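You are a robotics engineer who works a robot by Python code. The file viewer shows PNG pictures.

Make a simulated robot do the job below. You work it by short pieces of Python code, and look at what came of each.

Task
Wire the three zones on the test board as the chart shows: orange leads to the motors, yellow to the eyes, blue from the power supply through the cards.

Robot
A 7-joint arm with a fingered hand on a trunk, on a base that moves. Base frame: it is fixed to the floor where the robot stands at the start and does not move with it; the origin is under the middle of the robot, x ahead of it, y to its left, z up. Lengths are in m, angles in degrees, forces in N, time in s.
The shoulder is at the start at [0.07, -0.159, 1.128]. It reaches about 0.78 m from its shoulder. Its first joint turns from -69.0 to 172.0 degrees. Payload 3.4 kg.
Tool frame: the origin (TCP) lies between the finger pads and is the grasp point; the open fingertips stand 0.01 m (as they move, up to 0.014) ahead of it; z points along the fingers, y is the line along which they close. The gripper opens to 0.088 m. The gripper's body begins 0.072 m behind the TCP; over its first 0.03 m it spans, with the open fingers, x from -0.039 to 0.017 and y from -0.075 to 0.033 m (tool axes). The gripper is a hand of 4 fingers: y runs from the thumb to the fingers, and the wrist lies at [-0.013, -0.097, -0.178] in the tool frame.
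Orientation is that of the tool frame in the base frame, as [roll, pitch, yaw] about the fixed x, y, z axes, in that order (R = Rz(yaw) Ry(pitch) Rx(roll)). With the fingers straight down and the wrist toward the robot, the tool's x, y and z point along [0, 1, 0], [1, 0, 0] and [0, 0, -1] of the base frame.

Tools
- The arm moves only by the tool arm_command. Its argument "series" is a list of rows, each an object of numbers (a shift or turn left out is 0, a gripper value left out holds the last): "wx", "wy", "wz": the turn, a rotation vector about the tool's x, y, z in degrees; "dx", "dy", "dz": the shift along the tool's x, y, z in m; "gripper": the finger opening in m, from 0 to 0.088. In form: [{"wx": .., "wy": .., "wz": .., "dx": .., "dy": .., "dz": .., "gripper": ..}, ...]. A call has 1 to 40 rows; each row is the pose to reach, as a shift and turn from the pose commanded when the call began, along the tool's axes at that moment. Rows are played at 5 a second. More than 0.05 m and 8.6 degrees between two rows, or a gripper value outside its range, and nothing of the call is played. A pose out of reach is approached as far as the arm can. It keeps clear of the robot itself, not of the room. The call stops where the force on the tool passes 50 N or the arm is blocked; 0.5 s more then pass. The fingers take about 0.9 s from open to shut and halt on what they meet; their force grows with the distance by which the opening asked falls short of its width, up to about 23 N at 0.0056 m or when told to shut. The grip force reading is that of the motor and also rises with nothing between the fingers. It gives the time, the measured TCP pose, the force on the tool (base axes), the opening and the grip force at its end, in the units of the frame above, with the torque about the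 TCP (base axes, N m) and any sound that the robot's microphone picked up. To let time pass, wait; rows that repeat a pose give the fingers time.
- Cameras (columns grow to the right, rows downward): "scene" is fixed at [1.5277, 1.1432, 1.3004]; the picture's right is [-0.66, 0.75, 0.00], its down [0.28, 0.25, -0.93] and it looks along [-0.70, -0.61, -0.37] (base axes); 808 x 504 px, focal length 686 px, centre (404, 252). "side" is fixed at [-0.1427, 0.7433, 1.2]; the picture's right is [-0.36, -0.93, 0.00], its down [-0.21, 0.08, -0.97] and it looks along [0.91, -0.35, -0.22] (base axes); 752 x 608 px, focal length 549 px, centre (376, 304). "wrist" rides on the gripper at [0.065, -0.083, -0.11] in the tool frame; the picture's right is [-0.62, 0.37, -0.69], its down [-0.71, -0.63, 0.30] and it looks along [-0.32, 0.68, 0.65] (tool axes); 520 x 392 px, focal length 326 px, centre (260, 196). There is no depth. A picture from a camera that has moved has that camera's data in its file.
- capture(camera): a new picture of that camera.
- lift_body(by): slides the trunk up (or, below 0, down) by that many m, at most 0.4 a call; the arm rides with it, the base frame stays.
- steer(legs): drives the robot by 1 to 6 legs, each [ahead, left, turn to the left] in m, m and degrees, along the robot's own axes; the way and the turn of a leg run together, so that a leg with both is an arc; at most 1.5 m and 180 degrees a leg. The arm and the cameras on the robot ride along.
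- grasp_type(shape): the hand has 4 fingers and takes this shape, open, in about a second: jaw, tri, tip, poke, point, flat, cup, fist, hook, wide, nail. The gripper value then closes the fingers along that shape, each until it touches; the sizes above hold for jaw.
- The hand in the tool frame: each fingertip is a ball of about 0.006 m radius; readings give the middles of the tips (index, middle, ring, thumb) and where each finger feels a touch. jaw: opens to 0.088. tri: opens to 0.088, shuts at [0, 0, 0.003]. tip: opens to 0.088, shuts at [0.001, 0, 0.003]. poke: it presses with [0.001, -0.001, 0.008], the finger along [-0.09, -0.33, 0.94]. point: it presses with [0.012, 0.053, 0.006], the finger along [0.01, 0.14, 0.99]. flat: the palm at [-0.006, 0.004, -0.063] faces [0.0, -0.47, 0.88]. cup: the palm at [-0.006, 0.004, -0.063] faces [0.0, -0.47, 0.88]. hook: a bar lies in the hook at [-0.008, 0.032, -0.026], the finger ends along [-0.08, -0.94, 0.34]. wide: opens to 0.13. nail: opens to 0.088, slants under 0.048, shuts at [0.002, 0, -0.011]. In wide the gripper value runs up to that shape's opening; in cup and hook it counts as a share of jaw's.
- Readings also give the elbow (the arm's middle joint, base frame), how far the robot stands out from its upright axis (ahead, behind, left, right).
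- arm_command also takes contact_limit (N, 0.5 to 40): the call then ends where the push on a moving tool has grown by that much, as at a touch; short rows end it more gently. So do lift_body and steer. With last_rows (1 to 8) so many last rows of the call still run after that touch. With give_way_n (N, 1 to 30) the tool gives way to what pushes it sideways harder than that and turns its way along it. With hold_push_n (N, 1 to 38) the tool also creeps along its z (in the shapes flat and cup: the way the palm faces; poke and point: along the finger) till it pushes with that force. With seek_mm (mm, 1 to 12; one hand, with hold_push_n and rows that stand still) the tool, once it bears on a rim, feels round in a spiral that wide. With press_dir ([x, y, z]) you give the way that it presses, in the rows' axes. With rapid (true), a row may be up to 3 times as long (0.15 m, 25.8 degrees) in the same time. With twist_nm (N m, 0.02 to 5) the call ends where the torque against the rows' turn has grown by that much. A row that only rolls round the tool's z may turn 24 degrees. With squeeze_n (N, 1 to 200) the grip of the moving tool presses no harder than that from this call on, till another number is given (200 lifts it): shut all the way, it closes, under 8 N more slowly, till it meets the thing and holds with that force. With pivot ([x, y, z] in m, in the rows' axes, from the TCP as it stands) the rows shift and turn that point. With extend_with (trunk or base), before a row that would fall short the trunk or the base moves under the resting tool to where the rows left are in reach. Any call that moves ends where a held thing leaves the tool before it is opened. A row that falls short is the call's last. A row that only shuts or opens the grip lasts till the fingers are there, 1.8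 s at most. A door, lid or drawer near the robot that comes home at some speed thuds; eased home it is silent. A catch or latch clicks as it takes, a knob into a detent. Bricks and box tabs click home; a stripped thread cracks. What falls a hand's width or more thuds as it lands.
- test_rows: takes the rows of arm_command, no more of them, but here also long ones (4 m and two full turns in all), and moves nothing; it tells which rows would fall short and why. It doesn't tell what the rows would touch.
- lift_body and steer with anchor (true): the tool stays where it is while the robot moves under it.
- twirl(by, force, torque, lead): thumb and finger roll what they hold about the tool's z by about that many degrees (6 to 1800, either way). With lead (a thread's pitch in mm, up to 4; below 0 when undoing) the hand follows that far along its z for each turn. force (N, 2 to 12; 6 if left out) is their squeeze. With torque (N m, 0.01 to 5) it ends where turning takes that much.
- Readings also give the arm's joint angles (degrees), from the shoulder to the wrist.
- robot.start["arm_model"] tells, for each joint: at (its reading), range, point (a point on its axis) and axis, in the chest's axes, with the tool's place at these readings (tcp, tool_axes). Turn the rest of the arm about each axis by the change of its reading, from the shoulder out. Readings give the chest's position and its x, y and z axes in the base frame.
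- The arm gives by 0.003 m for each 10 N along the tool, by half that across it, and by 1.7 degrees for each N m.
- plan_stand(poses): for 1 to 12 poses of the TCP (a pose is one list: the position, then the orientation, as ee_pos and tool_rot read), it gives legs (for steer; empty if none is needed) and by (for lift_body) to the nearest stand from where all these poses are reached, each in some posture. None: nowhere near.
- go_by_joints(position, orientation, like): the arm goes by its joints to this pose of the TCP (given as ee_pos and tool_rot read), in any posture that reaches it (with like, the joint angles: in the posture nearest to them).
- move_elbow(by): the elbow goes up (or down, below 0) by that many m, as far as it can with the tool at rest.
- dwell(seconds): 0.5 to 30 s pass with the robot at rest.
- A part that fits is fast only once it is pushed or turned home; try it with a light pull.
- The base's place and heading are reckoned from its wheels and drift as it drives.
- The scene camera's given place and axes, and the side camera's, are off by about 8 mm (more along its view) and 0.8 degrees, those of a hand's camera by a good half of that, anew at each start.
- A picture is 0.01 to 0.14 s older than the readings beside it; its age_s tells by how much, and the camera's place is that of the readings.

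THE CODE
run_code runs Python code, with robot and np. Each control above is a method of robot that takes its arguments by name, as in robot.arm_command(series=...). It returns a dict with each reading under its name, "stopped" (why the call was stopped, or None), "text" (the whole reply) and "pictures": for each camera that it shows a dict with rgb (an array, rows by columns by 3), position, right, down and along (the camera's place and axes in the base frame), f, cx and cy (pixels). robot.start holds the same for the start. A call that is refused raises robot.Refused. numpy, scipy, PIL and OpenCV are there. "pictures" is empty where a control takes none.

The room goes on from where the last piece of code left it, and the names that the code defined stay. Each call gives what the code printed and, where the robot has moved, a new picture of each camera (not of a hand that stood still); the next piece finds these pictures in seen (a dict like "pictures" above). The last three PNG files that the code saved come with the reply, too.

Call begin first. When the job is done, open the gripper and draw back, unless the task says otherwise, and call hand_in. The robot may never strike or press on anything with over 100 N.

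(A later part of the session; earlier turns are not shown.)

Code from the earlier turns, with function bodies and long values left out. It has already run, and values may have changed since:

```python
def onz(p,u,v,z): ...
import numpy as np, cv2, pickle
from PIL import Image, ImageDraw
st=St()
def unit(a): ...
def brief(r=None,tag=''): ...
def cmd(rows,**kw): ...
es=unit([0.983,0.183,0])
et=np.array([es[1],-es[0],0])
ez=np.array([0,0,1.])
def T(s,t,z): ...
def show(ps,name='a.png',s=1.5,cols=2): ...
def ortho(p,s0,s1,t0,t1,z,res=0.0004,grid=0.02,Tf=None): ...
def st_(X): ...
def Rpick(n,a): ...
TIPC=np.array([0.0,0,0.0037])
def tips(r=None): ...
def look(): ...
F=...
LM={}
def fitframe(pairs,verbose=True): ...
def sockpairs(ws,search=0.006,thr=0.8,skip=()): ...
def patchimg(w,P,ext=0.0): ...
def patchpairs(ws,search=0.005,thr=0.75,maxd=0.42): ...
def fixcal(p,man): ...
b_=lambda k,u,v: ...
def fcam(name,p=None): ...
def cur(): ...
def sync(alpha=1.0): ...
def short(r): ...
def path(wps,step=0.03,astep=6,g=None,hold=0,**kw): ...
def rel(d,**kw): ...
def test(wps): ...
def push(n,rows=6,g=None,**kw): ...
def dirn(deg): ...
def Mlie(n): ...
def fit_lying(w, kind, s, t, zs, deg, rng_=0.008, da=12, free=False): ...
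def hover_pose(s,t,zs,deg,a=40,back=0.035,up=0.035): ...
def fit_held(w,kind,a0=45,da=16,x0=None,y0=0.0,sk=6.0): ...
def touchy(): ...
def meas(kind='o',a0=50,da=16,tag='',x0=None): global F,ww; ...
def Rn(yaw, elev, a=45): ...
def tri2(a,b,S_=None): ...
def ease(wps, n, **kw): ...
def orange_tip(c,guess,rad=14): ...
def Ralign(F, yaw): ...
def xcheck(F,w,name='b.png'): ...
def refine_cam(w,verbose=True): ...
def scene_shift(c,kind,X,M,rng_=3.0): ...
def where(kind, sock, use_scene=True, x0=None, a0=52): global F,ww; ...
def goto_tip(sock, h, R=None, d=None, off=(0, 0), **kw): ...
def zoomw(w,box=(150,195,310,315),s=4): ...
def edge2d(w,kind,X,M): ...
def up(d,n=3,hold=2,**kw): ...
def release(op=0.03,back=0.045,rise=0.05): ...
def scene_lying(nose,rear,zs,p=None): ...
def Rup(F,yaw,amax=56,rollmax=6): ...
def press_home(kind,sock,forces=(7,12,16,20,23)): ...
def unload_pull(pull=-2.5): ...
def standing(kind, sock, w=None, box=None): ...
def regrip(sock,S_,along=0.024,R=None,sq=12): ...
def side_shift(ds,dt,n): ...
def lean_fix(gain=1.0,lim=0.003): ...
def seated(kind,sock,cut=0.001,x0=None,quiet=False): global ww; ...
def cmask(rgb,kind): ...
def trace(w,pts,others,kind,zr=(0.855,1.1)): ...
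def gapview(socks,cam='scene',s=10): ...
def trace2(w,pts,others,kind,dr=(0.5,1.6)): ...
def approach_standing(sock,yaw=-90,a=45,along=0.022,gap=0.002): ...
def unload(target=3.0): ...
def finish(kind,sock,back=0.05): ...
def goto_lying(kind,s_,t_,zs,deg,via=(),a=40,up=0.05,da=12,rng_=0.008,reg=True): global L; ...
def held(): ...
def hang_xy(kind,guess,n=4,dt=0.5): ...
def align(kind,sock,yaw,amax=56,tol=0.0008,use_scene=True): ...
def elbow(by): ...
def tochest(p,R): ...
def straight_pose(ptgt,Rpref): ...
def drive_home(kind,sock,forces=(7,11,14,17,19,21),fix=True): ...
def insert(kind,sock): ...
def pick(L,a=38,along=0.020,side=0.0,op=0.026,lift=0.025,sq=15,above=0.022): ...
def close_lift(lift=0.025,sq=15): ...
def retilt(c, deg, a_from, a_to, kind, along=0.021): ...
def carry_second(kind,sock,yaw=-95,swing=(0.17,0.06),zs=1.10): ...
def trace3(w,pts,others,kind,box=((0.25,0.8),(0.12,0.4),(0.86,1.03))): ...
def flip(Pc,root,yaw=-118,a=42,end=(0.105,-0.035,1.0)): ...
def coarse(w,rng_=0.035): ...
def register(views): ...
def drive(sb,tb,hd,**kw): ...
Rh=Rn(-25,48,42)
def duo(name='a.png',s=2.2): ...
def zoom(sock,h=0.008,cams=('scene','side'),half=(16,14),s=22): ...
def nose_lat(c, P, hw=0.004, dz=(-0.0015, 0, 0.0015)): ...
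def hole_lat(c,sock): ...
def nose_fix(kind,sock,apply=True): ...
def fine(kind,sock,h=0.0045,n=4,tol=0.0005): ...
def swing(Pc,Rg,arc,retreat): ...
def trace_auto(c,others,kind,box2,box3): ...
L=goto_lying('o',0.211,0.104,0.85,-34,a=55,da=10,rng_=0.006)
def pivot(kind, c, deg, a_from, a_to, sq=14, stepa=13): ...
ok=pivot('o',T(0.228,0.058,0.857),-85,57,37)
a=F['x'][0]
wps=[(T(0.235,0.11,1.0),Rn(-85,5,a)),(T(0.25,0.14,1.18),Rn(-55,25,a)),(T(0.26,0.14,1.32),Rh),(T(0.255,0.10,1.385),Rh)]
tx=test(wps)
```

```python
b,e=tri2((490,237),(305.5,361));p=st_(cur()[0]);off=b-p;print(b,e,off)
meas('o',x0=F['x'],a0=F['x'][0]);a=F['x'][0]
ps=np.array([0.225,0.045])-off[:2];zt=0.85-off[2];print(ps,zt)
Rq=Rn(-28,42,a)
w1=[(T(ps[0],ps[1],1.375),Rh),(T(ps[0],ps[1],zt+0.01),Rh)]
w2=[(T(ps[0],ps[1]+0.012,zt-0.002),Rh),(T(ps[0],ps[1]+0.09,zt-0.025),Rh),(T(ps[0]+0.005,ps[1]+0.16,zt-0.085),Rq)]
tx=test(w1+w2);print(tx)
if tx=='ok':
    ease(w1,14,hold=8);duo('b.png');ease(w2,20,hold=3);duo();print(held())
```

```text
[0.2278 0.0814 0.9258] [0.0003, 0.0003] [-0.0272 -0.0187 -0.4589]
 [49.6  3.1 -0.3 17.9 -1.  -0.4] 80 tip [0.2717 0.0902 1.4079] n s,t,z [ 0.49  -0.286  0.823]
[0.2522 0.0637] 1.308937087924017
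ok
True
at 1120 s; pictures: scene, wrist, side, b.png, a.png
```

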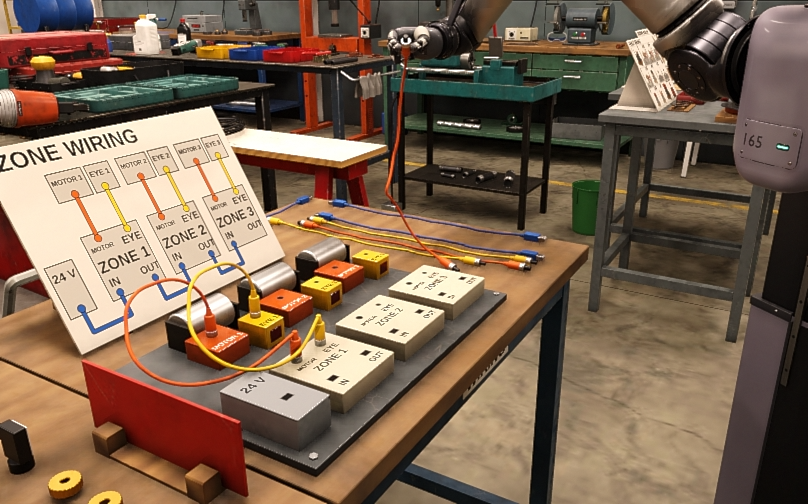

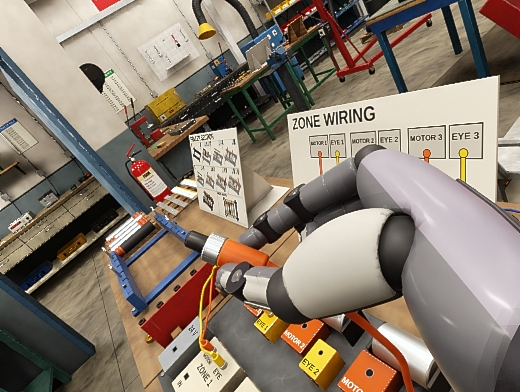

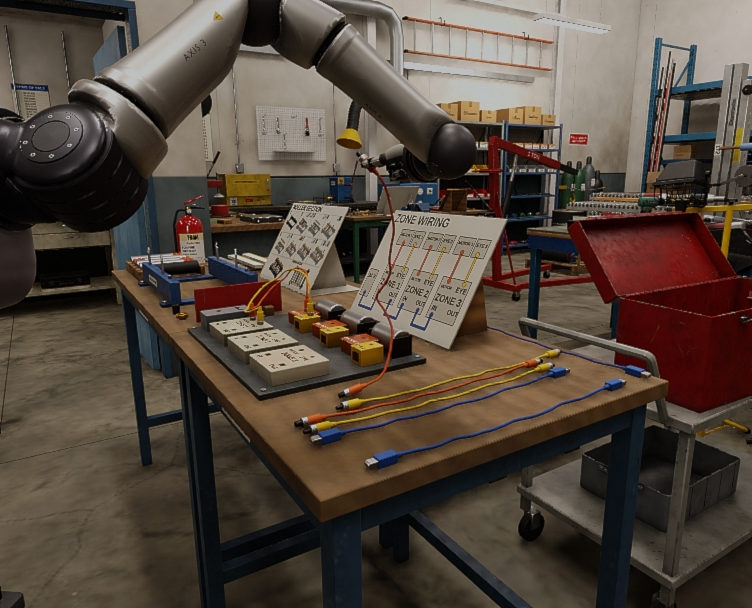

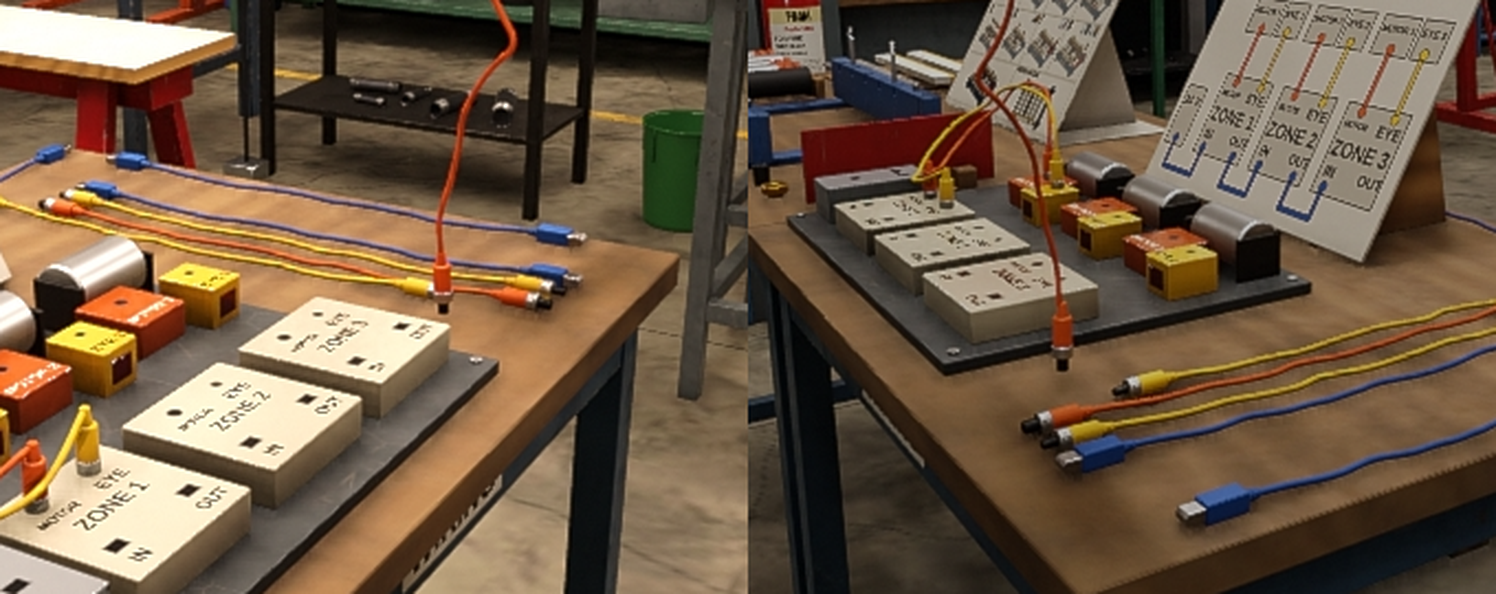

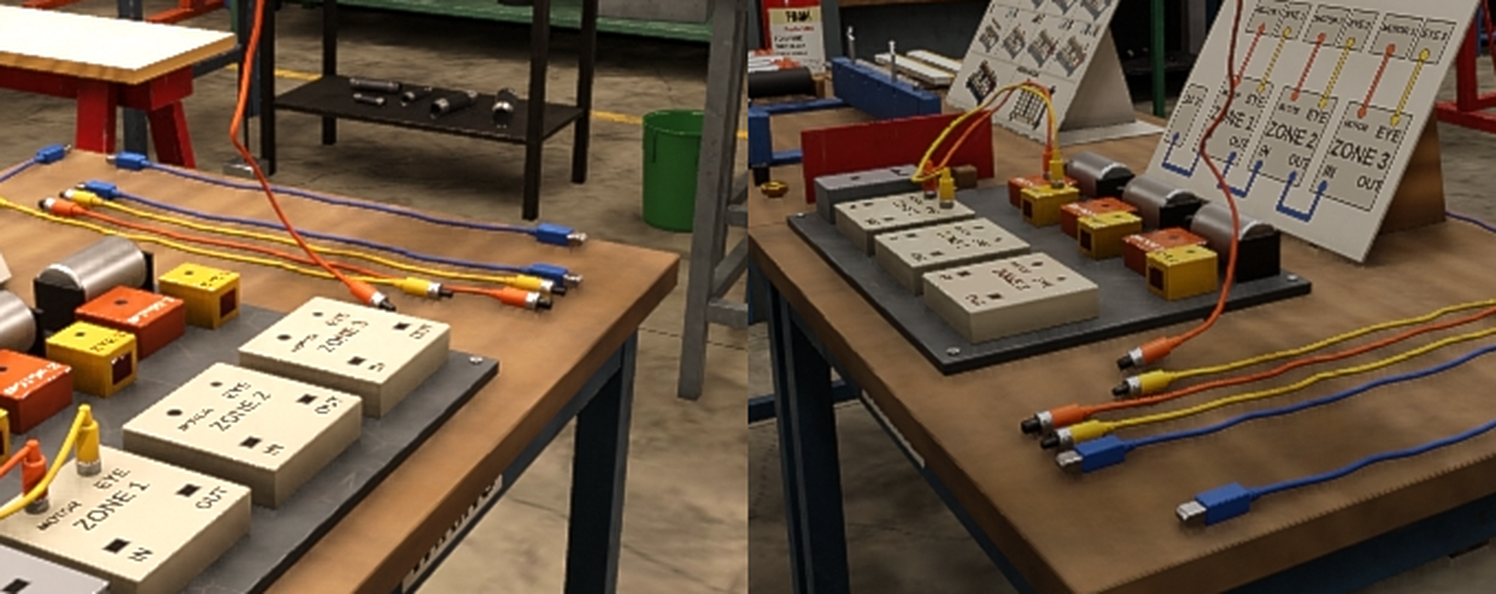

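```python
w2=[(T(0.33,0.23,1.17),Rn(-35,25,a)),(T(0.42,0.24,1.11),Rn(-46,-2,a)),(T(0.48,0.25,1.06),Rn(-60,-35,a)),(T(0.51,0.26,1.03),Rn(-70,-60,a))]
tx=test(w2);print(tx)
if tx=='ok':
    r=ease(w2,32,hold=2);print(held());elbow(0.25);sync()
    meas('o',x0=F['x'],a0=F['x'][0]);a=F['x'][0];Ri=Rup(F,-80)
    w3=[(T(0.522,0.27,0.985),Rn(-80,-85,a)),(T(*LM['M2'])+0.03*ez-Ri@F['tip'],Ri)]
    tx=test(w3+[(T(*LM['M2'])-0.012*ez-Ri@F['tip'],Ri)]);print(tx)
    if tx=='ok':
        r=ease(w3,18,hold=3);brief();where('o','M2',x0=F['x'],a0=F['x'][0]);show([st.im],s=1)
```

```text
ok
True
elbow [0.7055, 0.7119, 1.339] [122, 2, -20, 68, 54, -19, -76] 
 [67.1  2.4  0.  18.2 -1.8 -1. ] 102 tip [0.5159 0.2417 1.007 ] n s,t,z [ 0.21  -0.707 -0.675]
ok
 p [1.0014, 0.4534, 0.9519] [175.7, 56.4, 90.1] F [-0.1, 0.5, 0.1] w 0.0074 6.6 q [108, 10, 1, 71, 24, 31, -86]  {'mean force': [0.15, -0.11, -0.3], 'touch': [[0.0008, 0.0066, 0.0037], None, None, [0.0011, -0.008, 0.0027]]}
 reg ['bM1', 'bE1', 'M2', 'E2'] shift [-0.3 -0.8 -0.4] rms 0.39
 scene shift [-1.8 -0.9] q 1.54
 fit [66.5  2.7  0.7 18.2 -1.7 -0.9] 111 | tip-socket mm [-0.6 -0.4 30.9] -> [-0.   1.1 30.7] | lean s,t [ 1.6 -9.9] | cam z 0.956
at 1136 s; pictures: scene, wrist, side, a.png
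```

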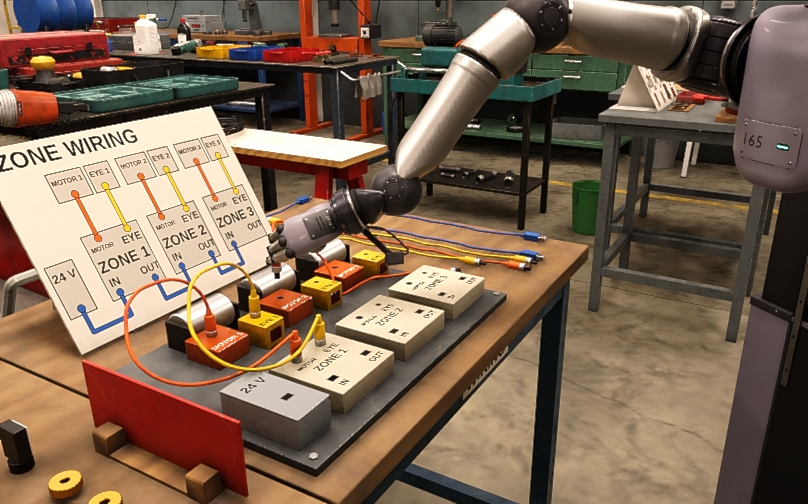

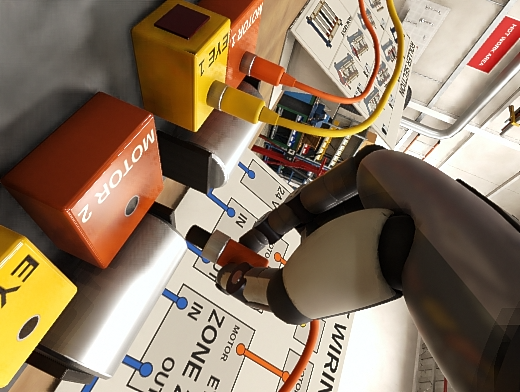

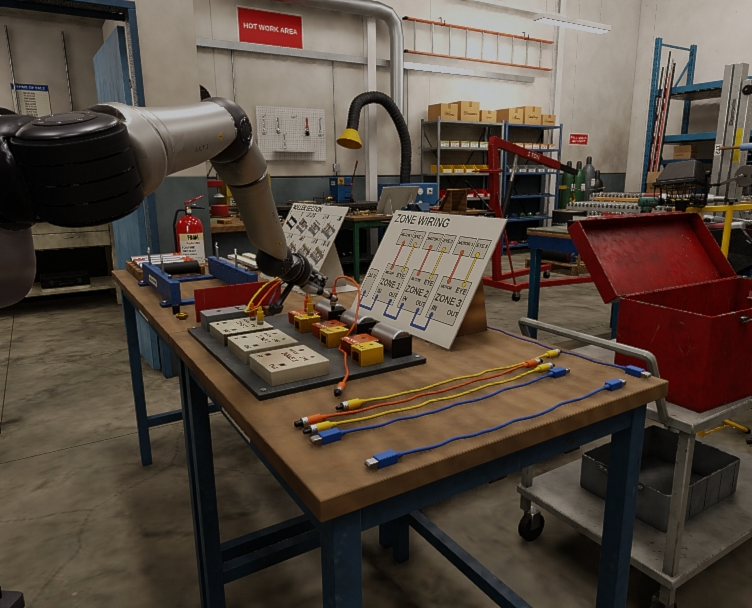

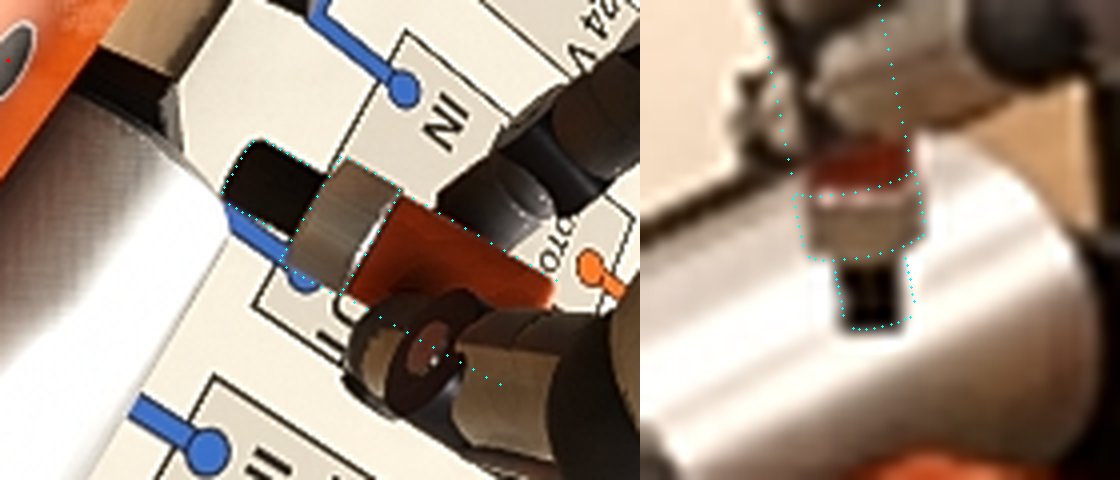

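```python
goto_tip('M2',0.009);where('o','M2',x0=F['x'],a0=F['x'][0]);nose_fix('o','M2');goto_tip('M2',0.005)
ok=fine('o','M2');print(ok);Image.fromarray(zoom('M2',h=0.014,half=(16,17))).save('b.png')
```

```text
reg ['bM1', 'bE1', 'M2', 'E2'] shift [-0.4 -1.1  0.4] rms 0.3
 scene shift [ 0.7 -0.2] q 1.2
 fit [60.2 -1.  -0.4 17.7 -2.1 -0.6] 99 | tip-socket mm [1.6 1.4 9.6] -> [1.3 0.8 9.7] | lean s,t [ 4.1 -3.2] | cam z 0.934
   nose [1.2 0.4]  scene -1.1 (w 8.0 q 70) side -6.5 (w 7.0 q 14 BAD) wrist -0.9
 reg ['bM2', 'bE1', 'M2', 'E2'] shift [-0.7 -0.2  0.3] rms 0.45
 scene shift [-3.3 -0.4] q 1.0
 fit [70.5  4.9 -0.1 18.5 -2.3 -0.7] 103 | tip-socket mm [-1.4 -3.9  5.1] -> [-0.2 -1.2  4.6] | lean s,t [  0.1 -14.1] | cam z 0.93
   nose [-0.3 -1.3]  scene 1.1 (w 7.8 q 119) side -3.6 (w 9.8 q 6 BAD) wrist -0.3
 reg ['bM2', 'bE1', 'M2', 'E2'] shift [-0.4 -0.8  0.3] rms 0.45
 scene shift [-2.2 -0.5] q 1.06
 fit [68.1  1.1  0.9 18.5 -1.7 -1.2] 100 | tip-socket mm [ 0.  -1.1  4.4] -> [0.8 0.7 4.1] | lean s,t [  3.5 -11.3] | cam z 0.93
   nose [0.9 0.9]  scene -1.3 (w 7.5 q 98) side 0.8 (w 5.4 q 0 BAD) wrist -0.4
 reg ['bM2', 'bE1', 'M2', 'E2'] shift [-0.2 -0.1 -0.1] rms 0.41
 scene shift [-1.3 -0.4] q 1.09
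 fit [66.  -0.9  1.4 18.4 -1.8 -1.1] 101 | tip-socket mm [ 0.3 -1.6  4.9] -> [ 0.7 -0.5  4.7] | lean s,t [ 5.  -8.9] | cam z 0.93
   nose [ 0.7 -0.5]  scene -0.1 (w 7.6 q 110) side -6.3 (w 8.2 q 3 BAD) wrist -0.9
 reg ['bM2', 'bE1', 'M2', 'E2'] shift [ 0.1 -0.5 -0.1] rms 0.49
 scene shift [-1.5 -0.2] q 1.11
 fit [67.2  1.9  0.3 18.3 -2.  -0.8] 103 | tip-socket mm [-1.8 -1.1  4.8] -> [-1.3  0.1  4.5] | lean s,t [  2.5 -10.5] | cam z 0.93
   nose [-1.2  0.3]  scene 0.6 (w 7.6 q 100) side 1.0 (w 5.4 q 0 BAD) wrist 1.3
False
at 1141 s; pictures: scene, wrist, side, b.png
```

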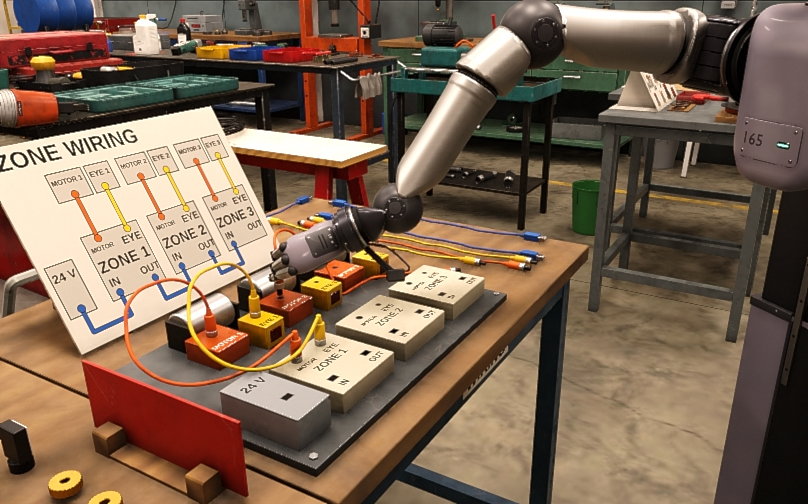

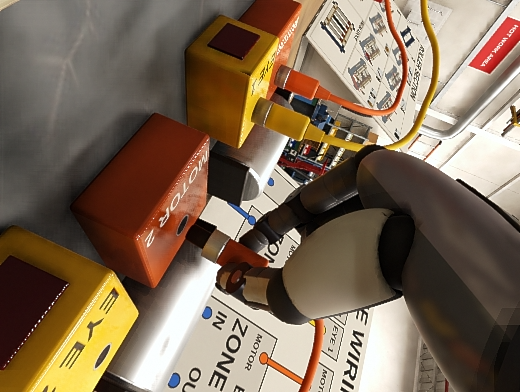

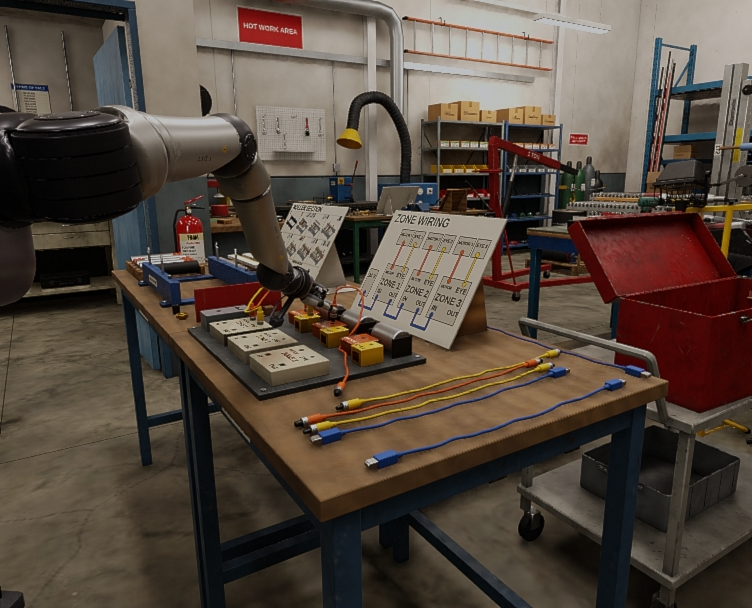

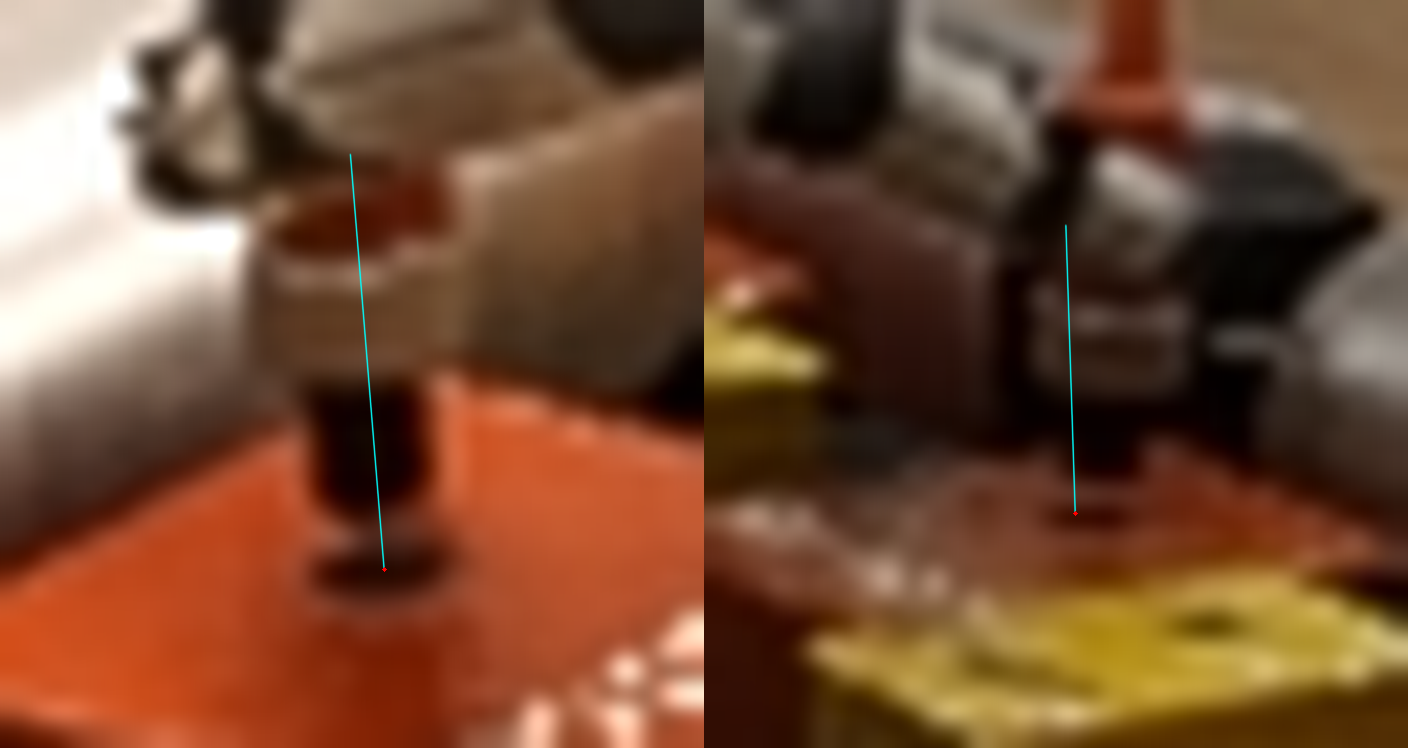

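```python
def enter(kind,sock,N=3.0,gain=0.6):
    st.d[:2]*=gain;goto_tip(sock,0.0015);p0=st_(cur()[0])
    r=push(N,12,squeeze_n=16);print('entry',r.get('mean force'),r.get('heard') or '','sank',round((p0-st_(cur()[0]))[2]*1e3,1))
    im=seated(kind,sock,cut=0.005,x0=F['x']-[0,0,0,0.7,0,0]);return im
im=enter('o','M2');z=zoom('M2',h=0.012,half=(16,15),s=16);show([im],s=1);Image.fromarray(z).save('b.png')
```

```text
entry [0.46, -0.17, 1.71]  sank 2.9
   fit [62.3  3.3 -1.6 19.  -2.2  0.6] 76 | gap 6.9 off [-0.9  0.2] | lean [ 0.3 -5.9]
at 1145 s; pictures: scene, wrist, side, a.png, b.png
```

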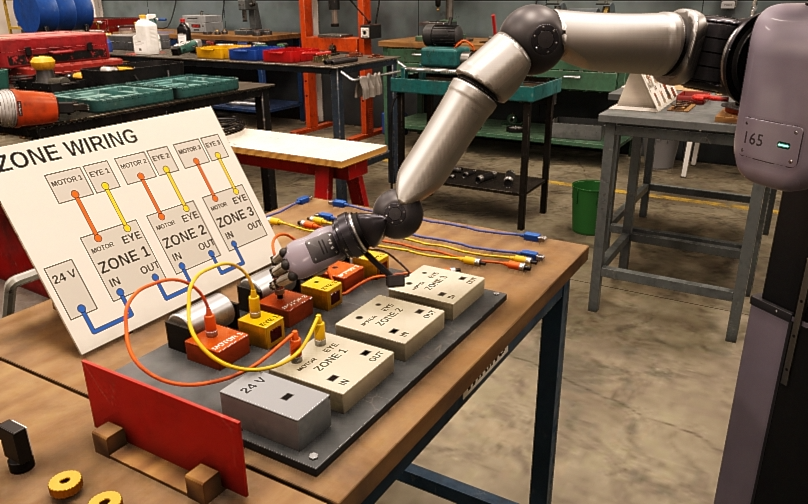

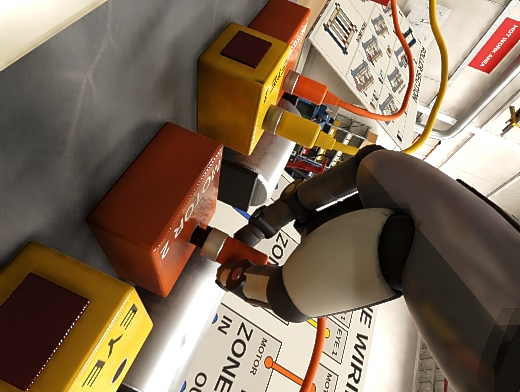

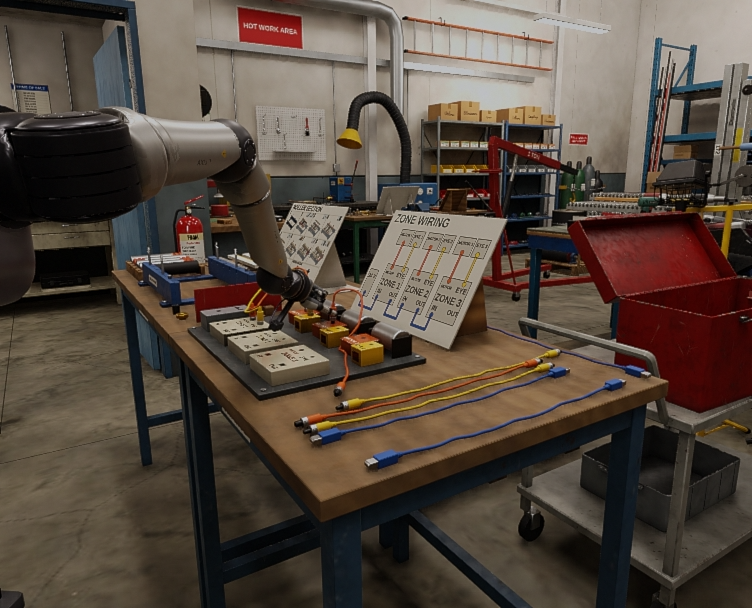

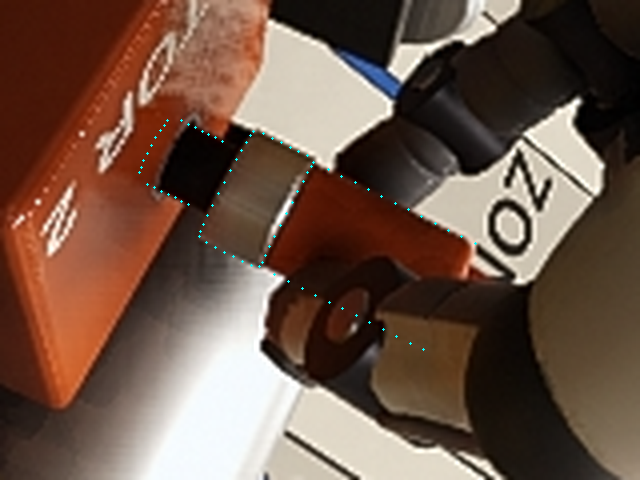

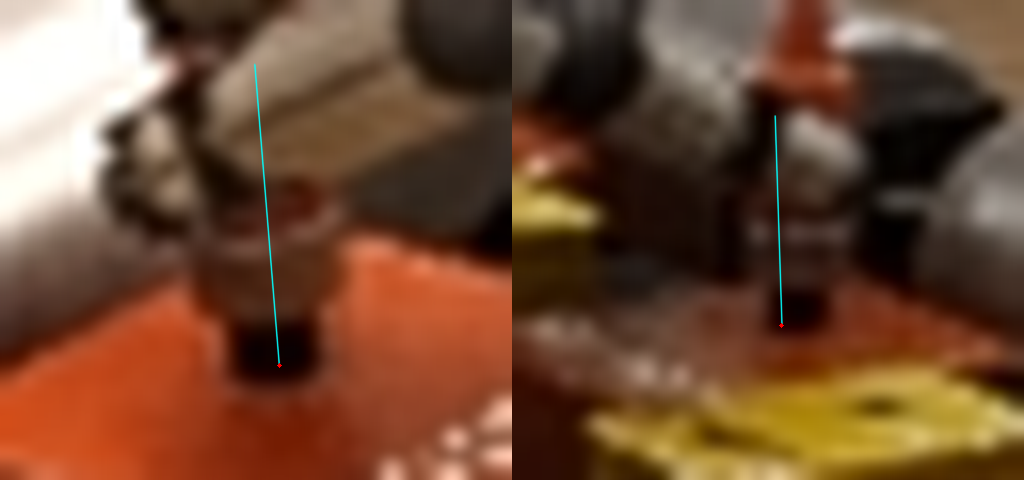

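```python
ok,im=drive_home('o','M2',forces=(5,8,11,14,17,19,21));ims=[im]
if ok: ims.append(finish('o','M2'))
show(ims,s=1);print(ok)
```

```text
5 N shift [ 0.1 -2. ] F [-0.2  0.4  3.5]  
   fit [57.6  0.2 -0.7 16.7 -1.7 -0.3] 70 | gap 6.0 off [-0.2  0. ] | lean [ 2.3 -0.6]
8 N shift [ 0.8 -0.2] F [-0.2  0.4  6.9]  
   fit [56.9  2.6  0.9 15.9 -1.8 -0.3] 70 | gap 5.1 off [0.  0.2] | lean [ 0.2 -0.6]
11 N shift [ 0.1 -0.2] F [-0.6  0.2 10.1]  
   fit [58.6  4.5  0.  16.2 -2.7  0.4] 64 | gap 3.6 off [-0.2  0. ] | lean [-1.4 -2.4]
14 N shift [-0.4 -0.7] F [-0.8  0.8 12. ] snap 
   fit [56.4  2.2  1.2 16.2 -1.8  0.2] 61 | gap 0.2 off [0.1 0.2] | lean [0.6 0.1]
 standing M2 lean [3.3 4.2] gap mm 1.0 [-0.5 -0.2] 60
True
at 1165 s; pictures: scene, wrist, side, a.png
```

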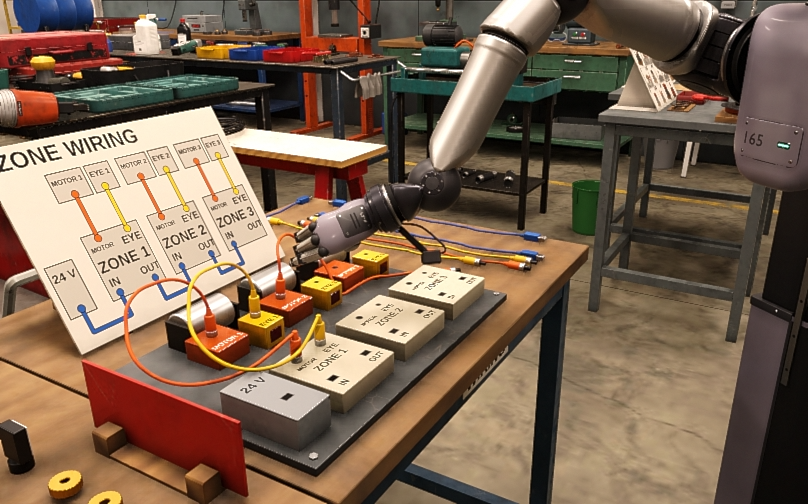

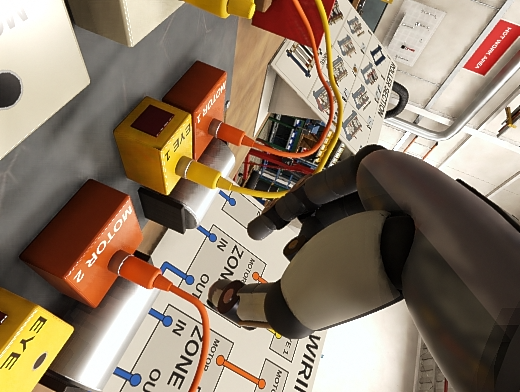

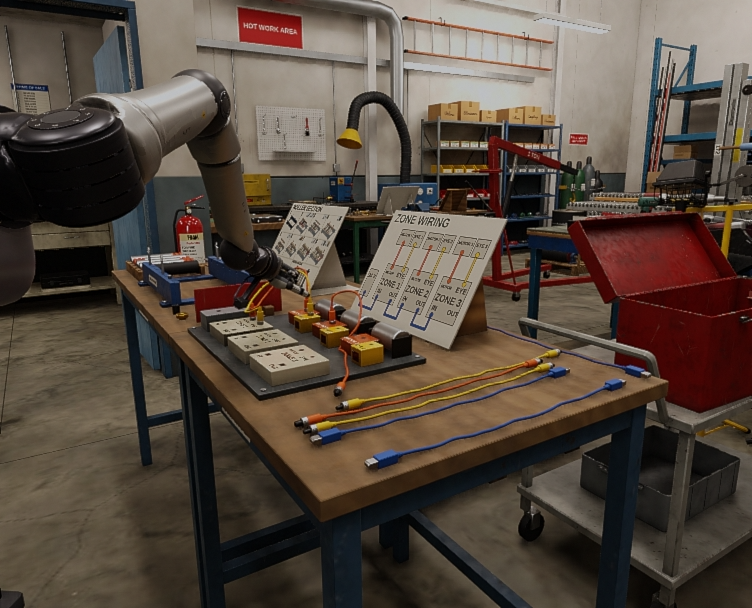

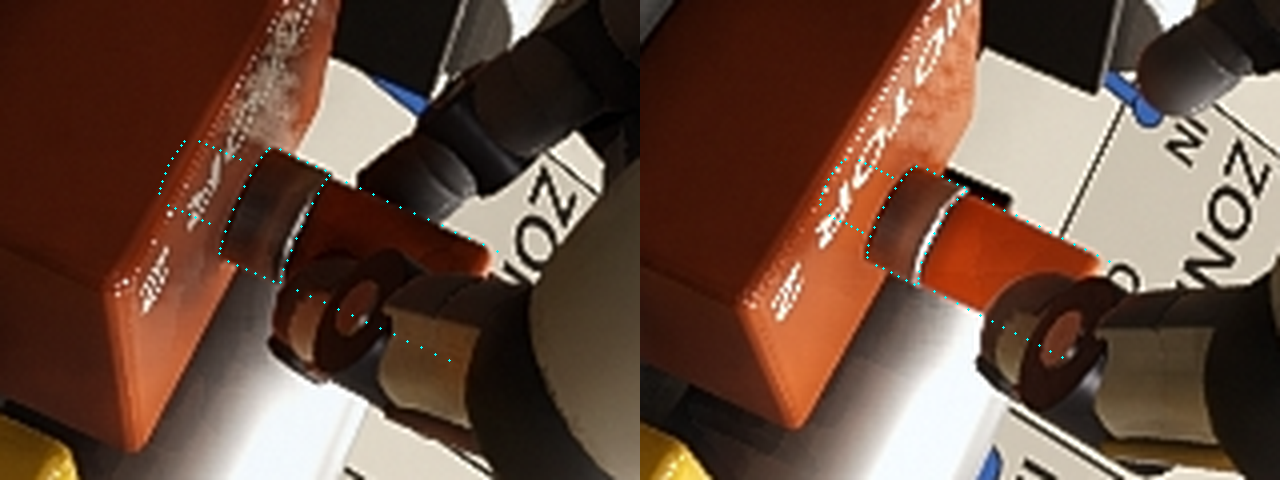

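```python
d=fcam('side');nb=st_(onz(d,337,393,0.857));rb=st_(onz(d,344,382,0.862));print(nb,rb)
wps=[(T(0.45,0.14,1.06),Rn(-85,-70,45)),(T(0.33,0.15,1.05),Rn(-105,-35,45)),hover_pose(0.255,0.15,0.85,-135,a=72,up=0.07,back=0.03)];tx=test(wps);print(tx)
if tx=='ok':
    path(wps,hold=3);brief();w=refine_cam(look());Image.fromarray(ortho(w,0.16,0.36,0.06,0.24,0.857,res=0.00025)).save('a.png')
```

```text
[0.2343 0.1381 0.857 ] [0.2607 0.1657 0.862 ]
ok
 p [0.7314, 0.5018, 0.9332] [179.9, -18.1, 149.0] F [-0.7, -0.3, -0.5] w 0.0256 0.1 q [113, 44, 1, 59, 9, -80, -116]  {'mean force': [-0.41, -0.11, -0.1]}
 reg ['tI3', 'tO3', 'OUT3'] shift [ 0.4 -0.2  0.3] rms 0.15
at 1170 s; pictures: scene, wrist, side, a.png
```

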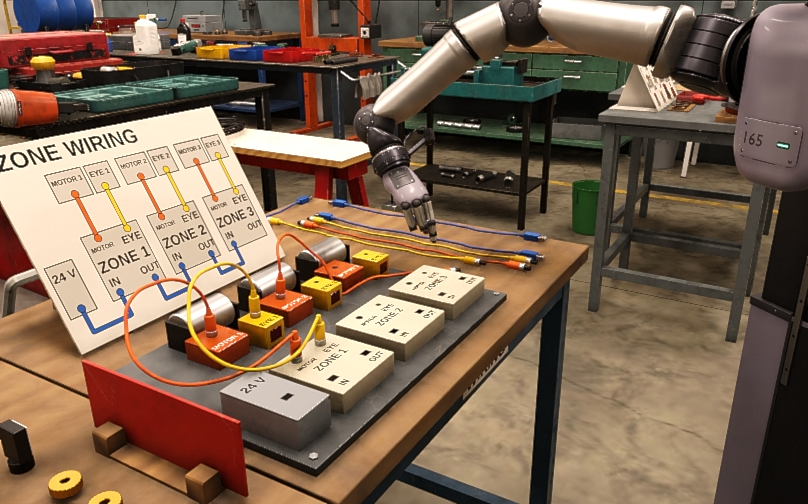

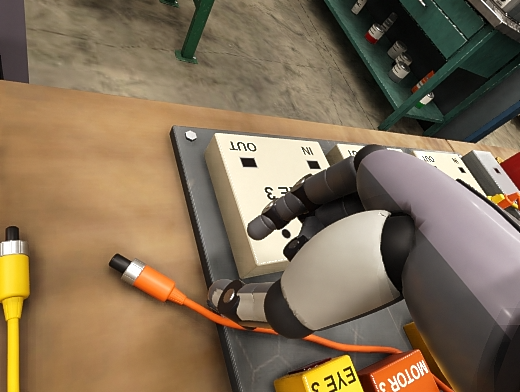

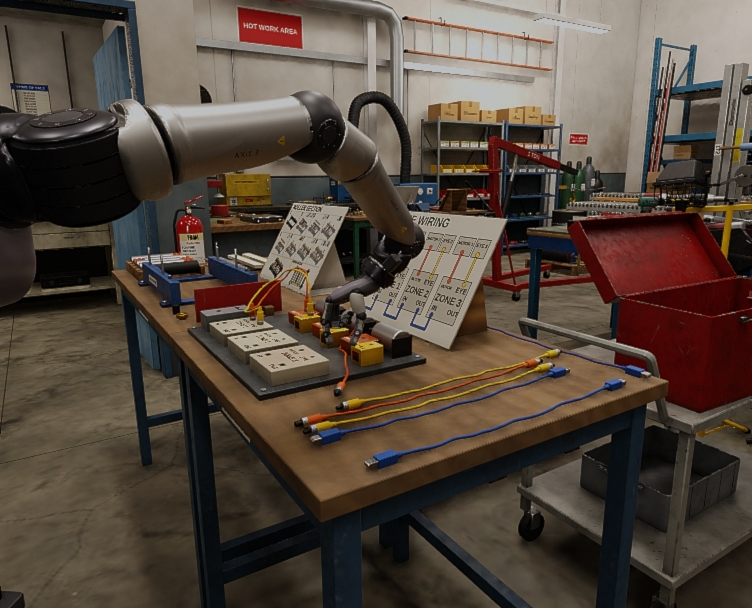

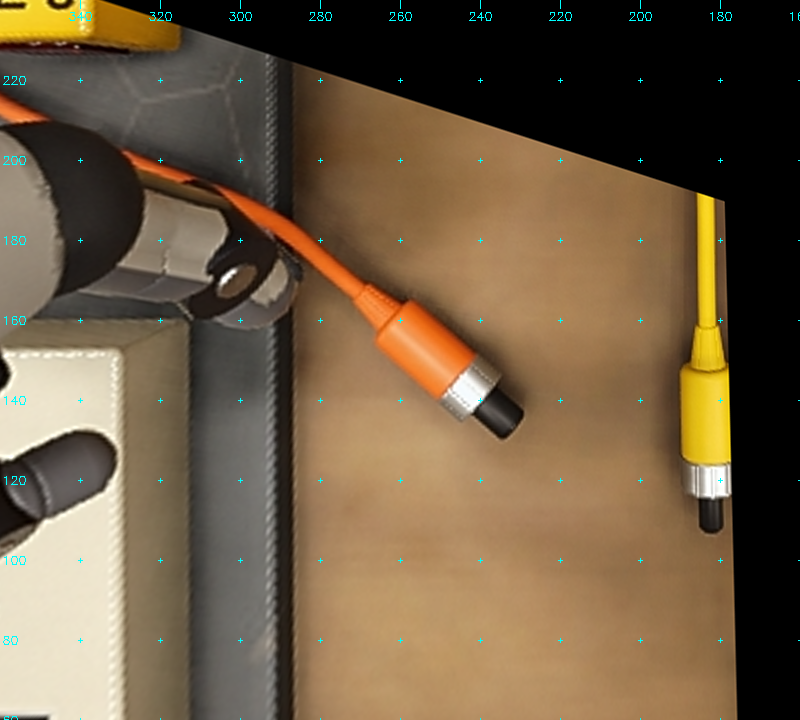

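```python
L=fit_lying(w,'o',0.251,0.150,0.85,-139,rng_=0.005,da=8,free=True);print(st_(L['X']),np.array([es,et,ez])@L['n']);show([L['im']],s=1)
cz=st_(L['X']-0.021*L['n'])[2];print(cz)
if L['score']>70 and cz<0.861:
    Lp=dict(L);Lp['n']=unit(L['n']*[1,1,0]);b=st_(L['X']);Lp['X']=T(b[0],b[1],0.8572)
    ok=pick(Lp,a=88,along=0.021,lift=0.025,sq=13);print(ok)
    if ok: meas('o',a0=88)
```

```text
lying [ 251.   151.2 -140.7    3.6    2.2  -11.2] score 84
[0.2386 0.1411 0.8603] [-0.7725 -0.6318  0.0633]
0.85897227463051
down [-0.0022 -0.0019] [0.1, -0.03, 1.62] [False, False, False, True]
lifted 0.0059 12.8 [[0.0015, 0.0076, 0.0035], None, None, [0.0019, -0.0064, 0.0022]]
True
 [92.2 -5.9  0.  23.6 -0.5  0.9] 93 tip [0.2314 0.1298 0.8838] n s,t,z [-0.705 -0.705  0.074]
at 1181 s; pictures: scene, wrist, side, a.png
```

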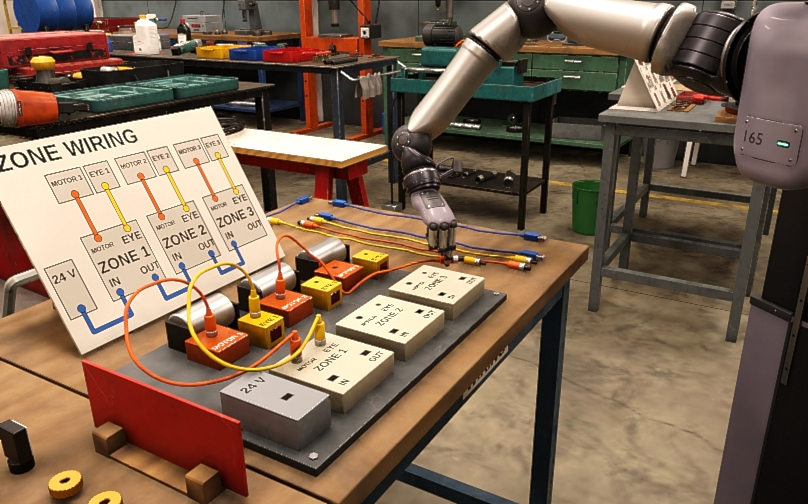

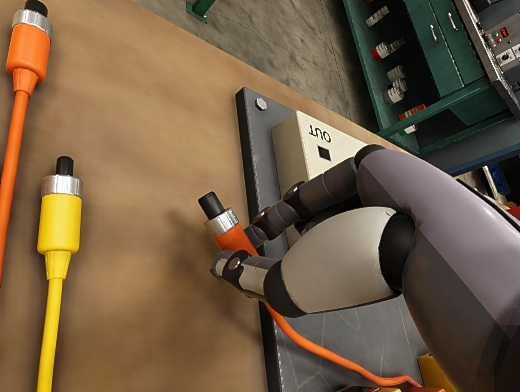

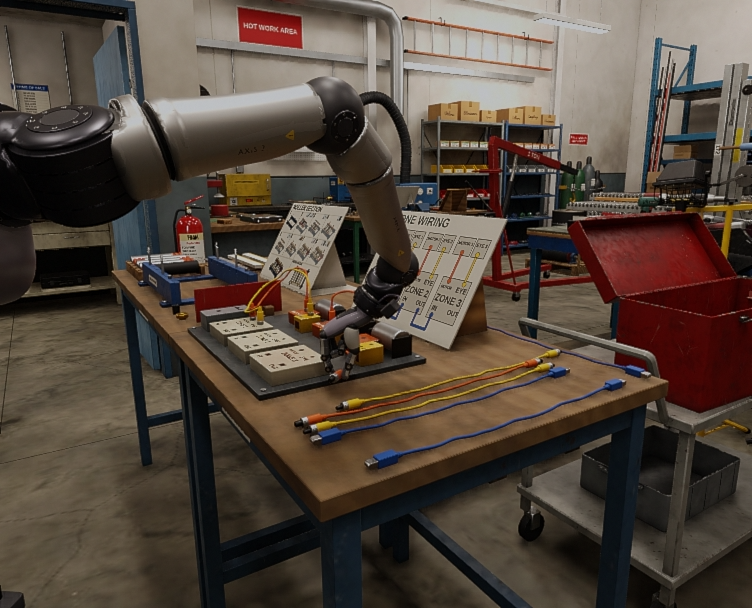

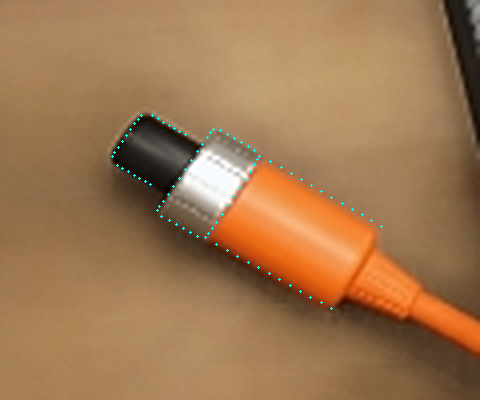

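```python
p,R=cur();ease([(p+0.04*ez,R),(T(0.32,0.11,0.93),Rpick(dirn(-115),90))],14)
ok=pivot('o',T(0.364,0.092,0.897),-100,90,37);print(ok)
```

```text
laid [-0.0011  0.    ] [-0.22, 0.34, -0.18]
79 None [0.46, 0.39, 1.93] 0.0063 True
69 None [-0.24, 0.18, 0.28] 0.008 True
58 None [-0.33, -0.66, 2.97] 0.0081 True
48 None [0.48, -0.04, 5.06] 0.0081 True
37 None [-0.21, 0.22, 3.08] 0.0081 True
 [52.3  2.  -0.1 22.4 -0.5  1.4] 102 tip [0.3601 0.0625 0.9054] n s,t,z [-0.199 -0.944  0.263]
0.0069 13.8 True
 [45.9 11.7  0.8 20.7  1.1  2.5] 42 tip [0.3565 0.0632 0.9181] n s,t,z [-0.364 -0.92   0.149]
True
at 1202 s; pictures: scene, wrist, side
```

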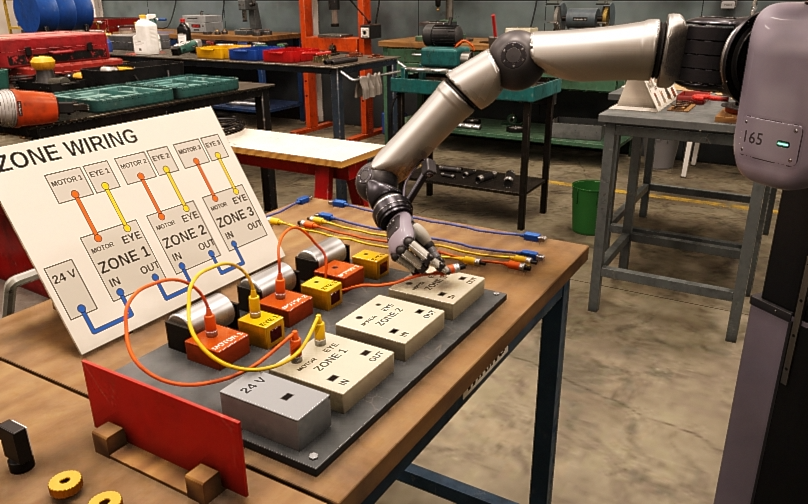

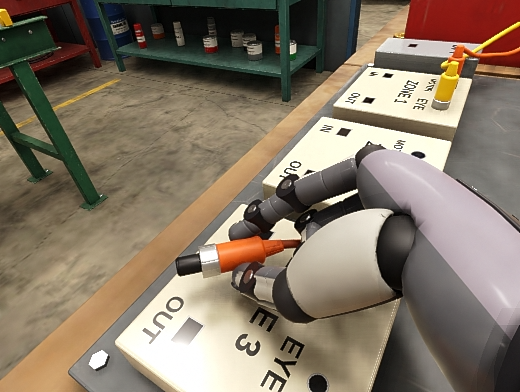

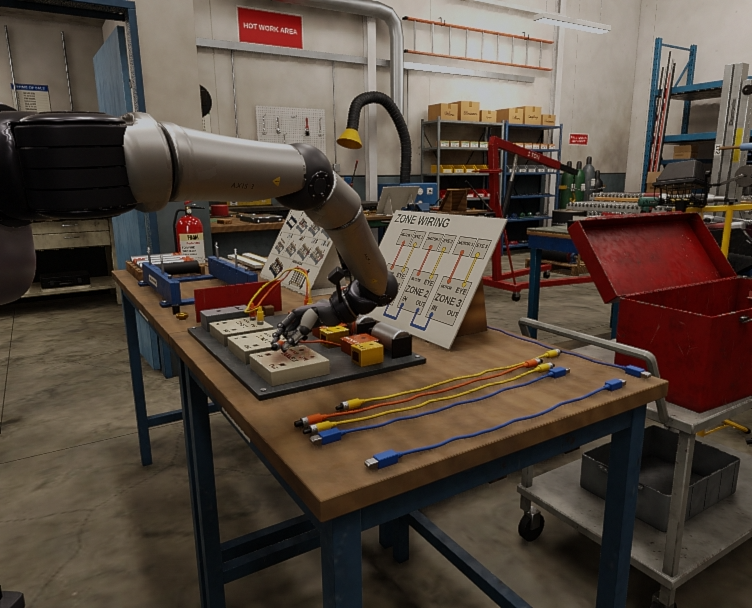

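```python
p,R=cur();r=path([(p-0.011*ez,R)],step=0.004);r=push(1.5,8);print(np.round(tips()[[0,3],2]-0.897,4),r['mean force'])
r=cmd([{'gripper':0.024}]*4);sync();w=refine_cam(look());Image.fromarray(ortho(w,0.30,0.43,0.03,0.16,0.897,res=0.0002,grid=0.01)).save('a.png');print(tips())
```

```text
[0.0123 0.0016] [-0.4, 0.06, 2.03]
 reg ['tO3', 'tI2', 'tO2', 'OUT3', 'cM2', 'IN2', 'OUT2'] shift [-0.7 -0.7 -0.6] rms 0.36
[[0.3837 0.0897 0.9031]
 [0.3694 0.1325 0.9241]
 [0.3687 0.1453 0.9156]
 [0.3479 0.0964 0.903 ]]
at 1206 s; pictures: scene, wrist, side, a.png
```

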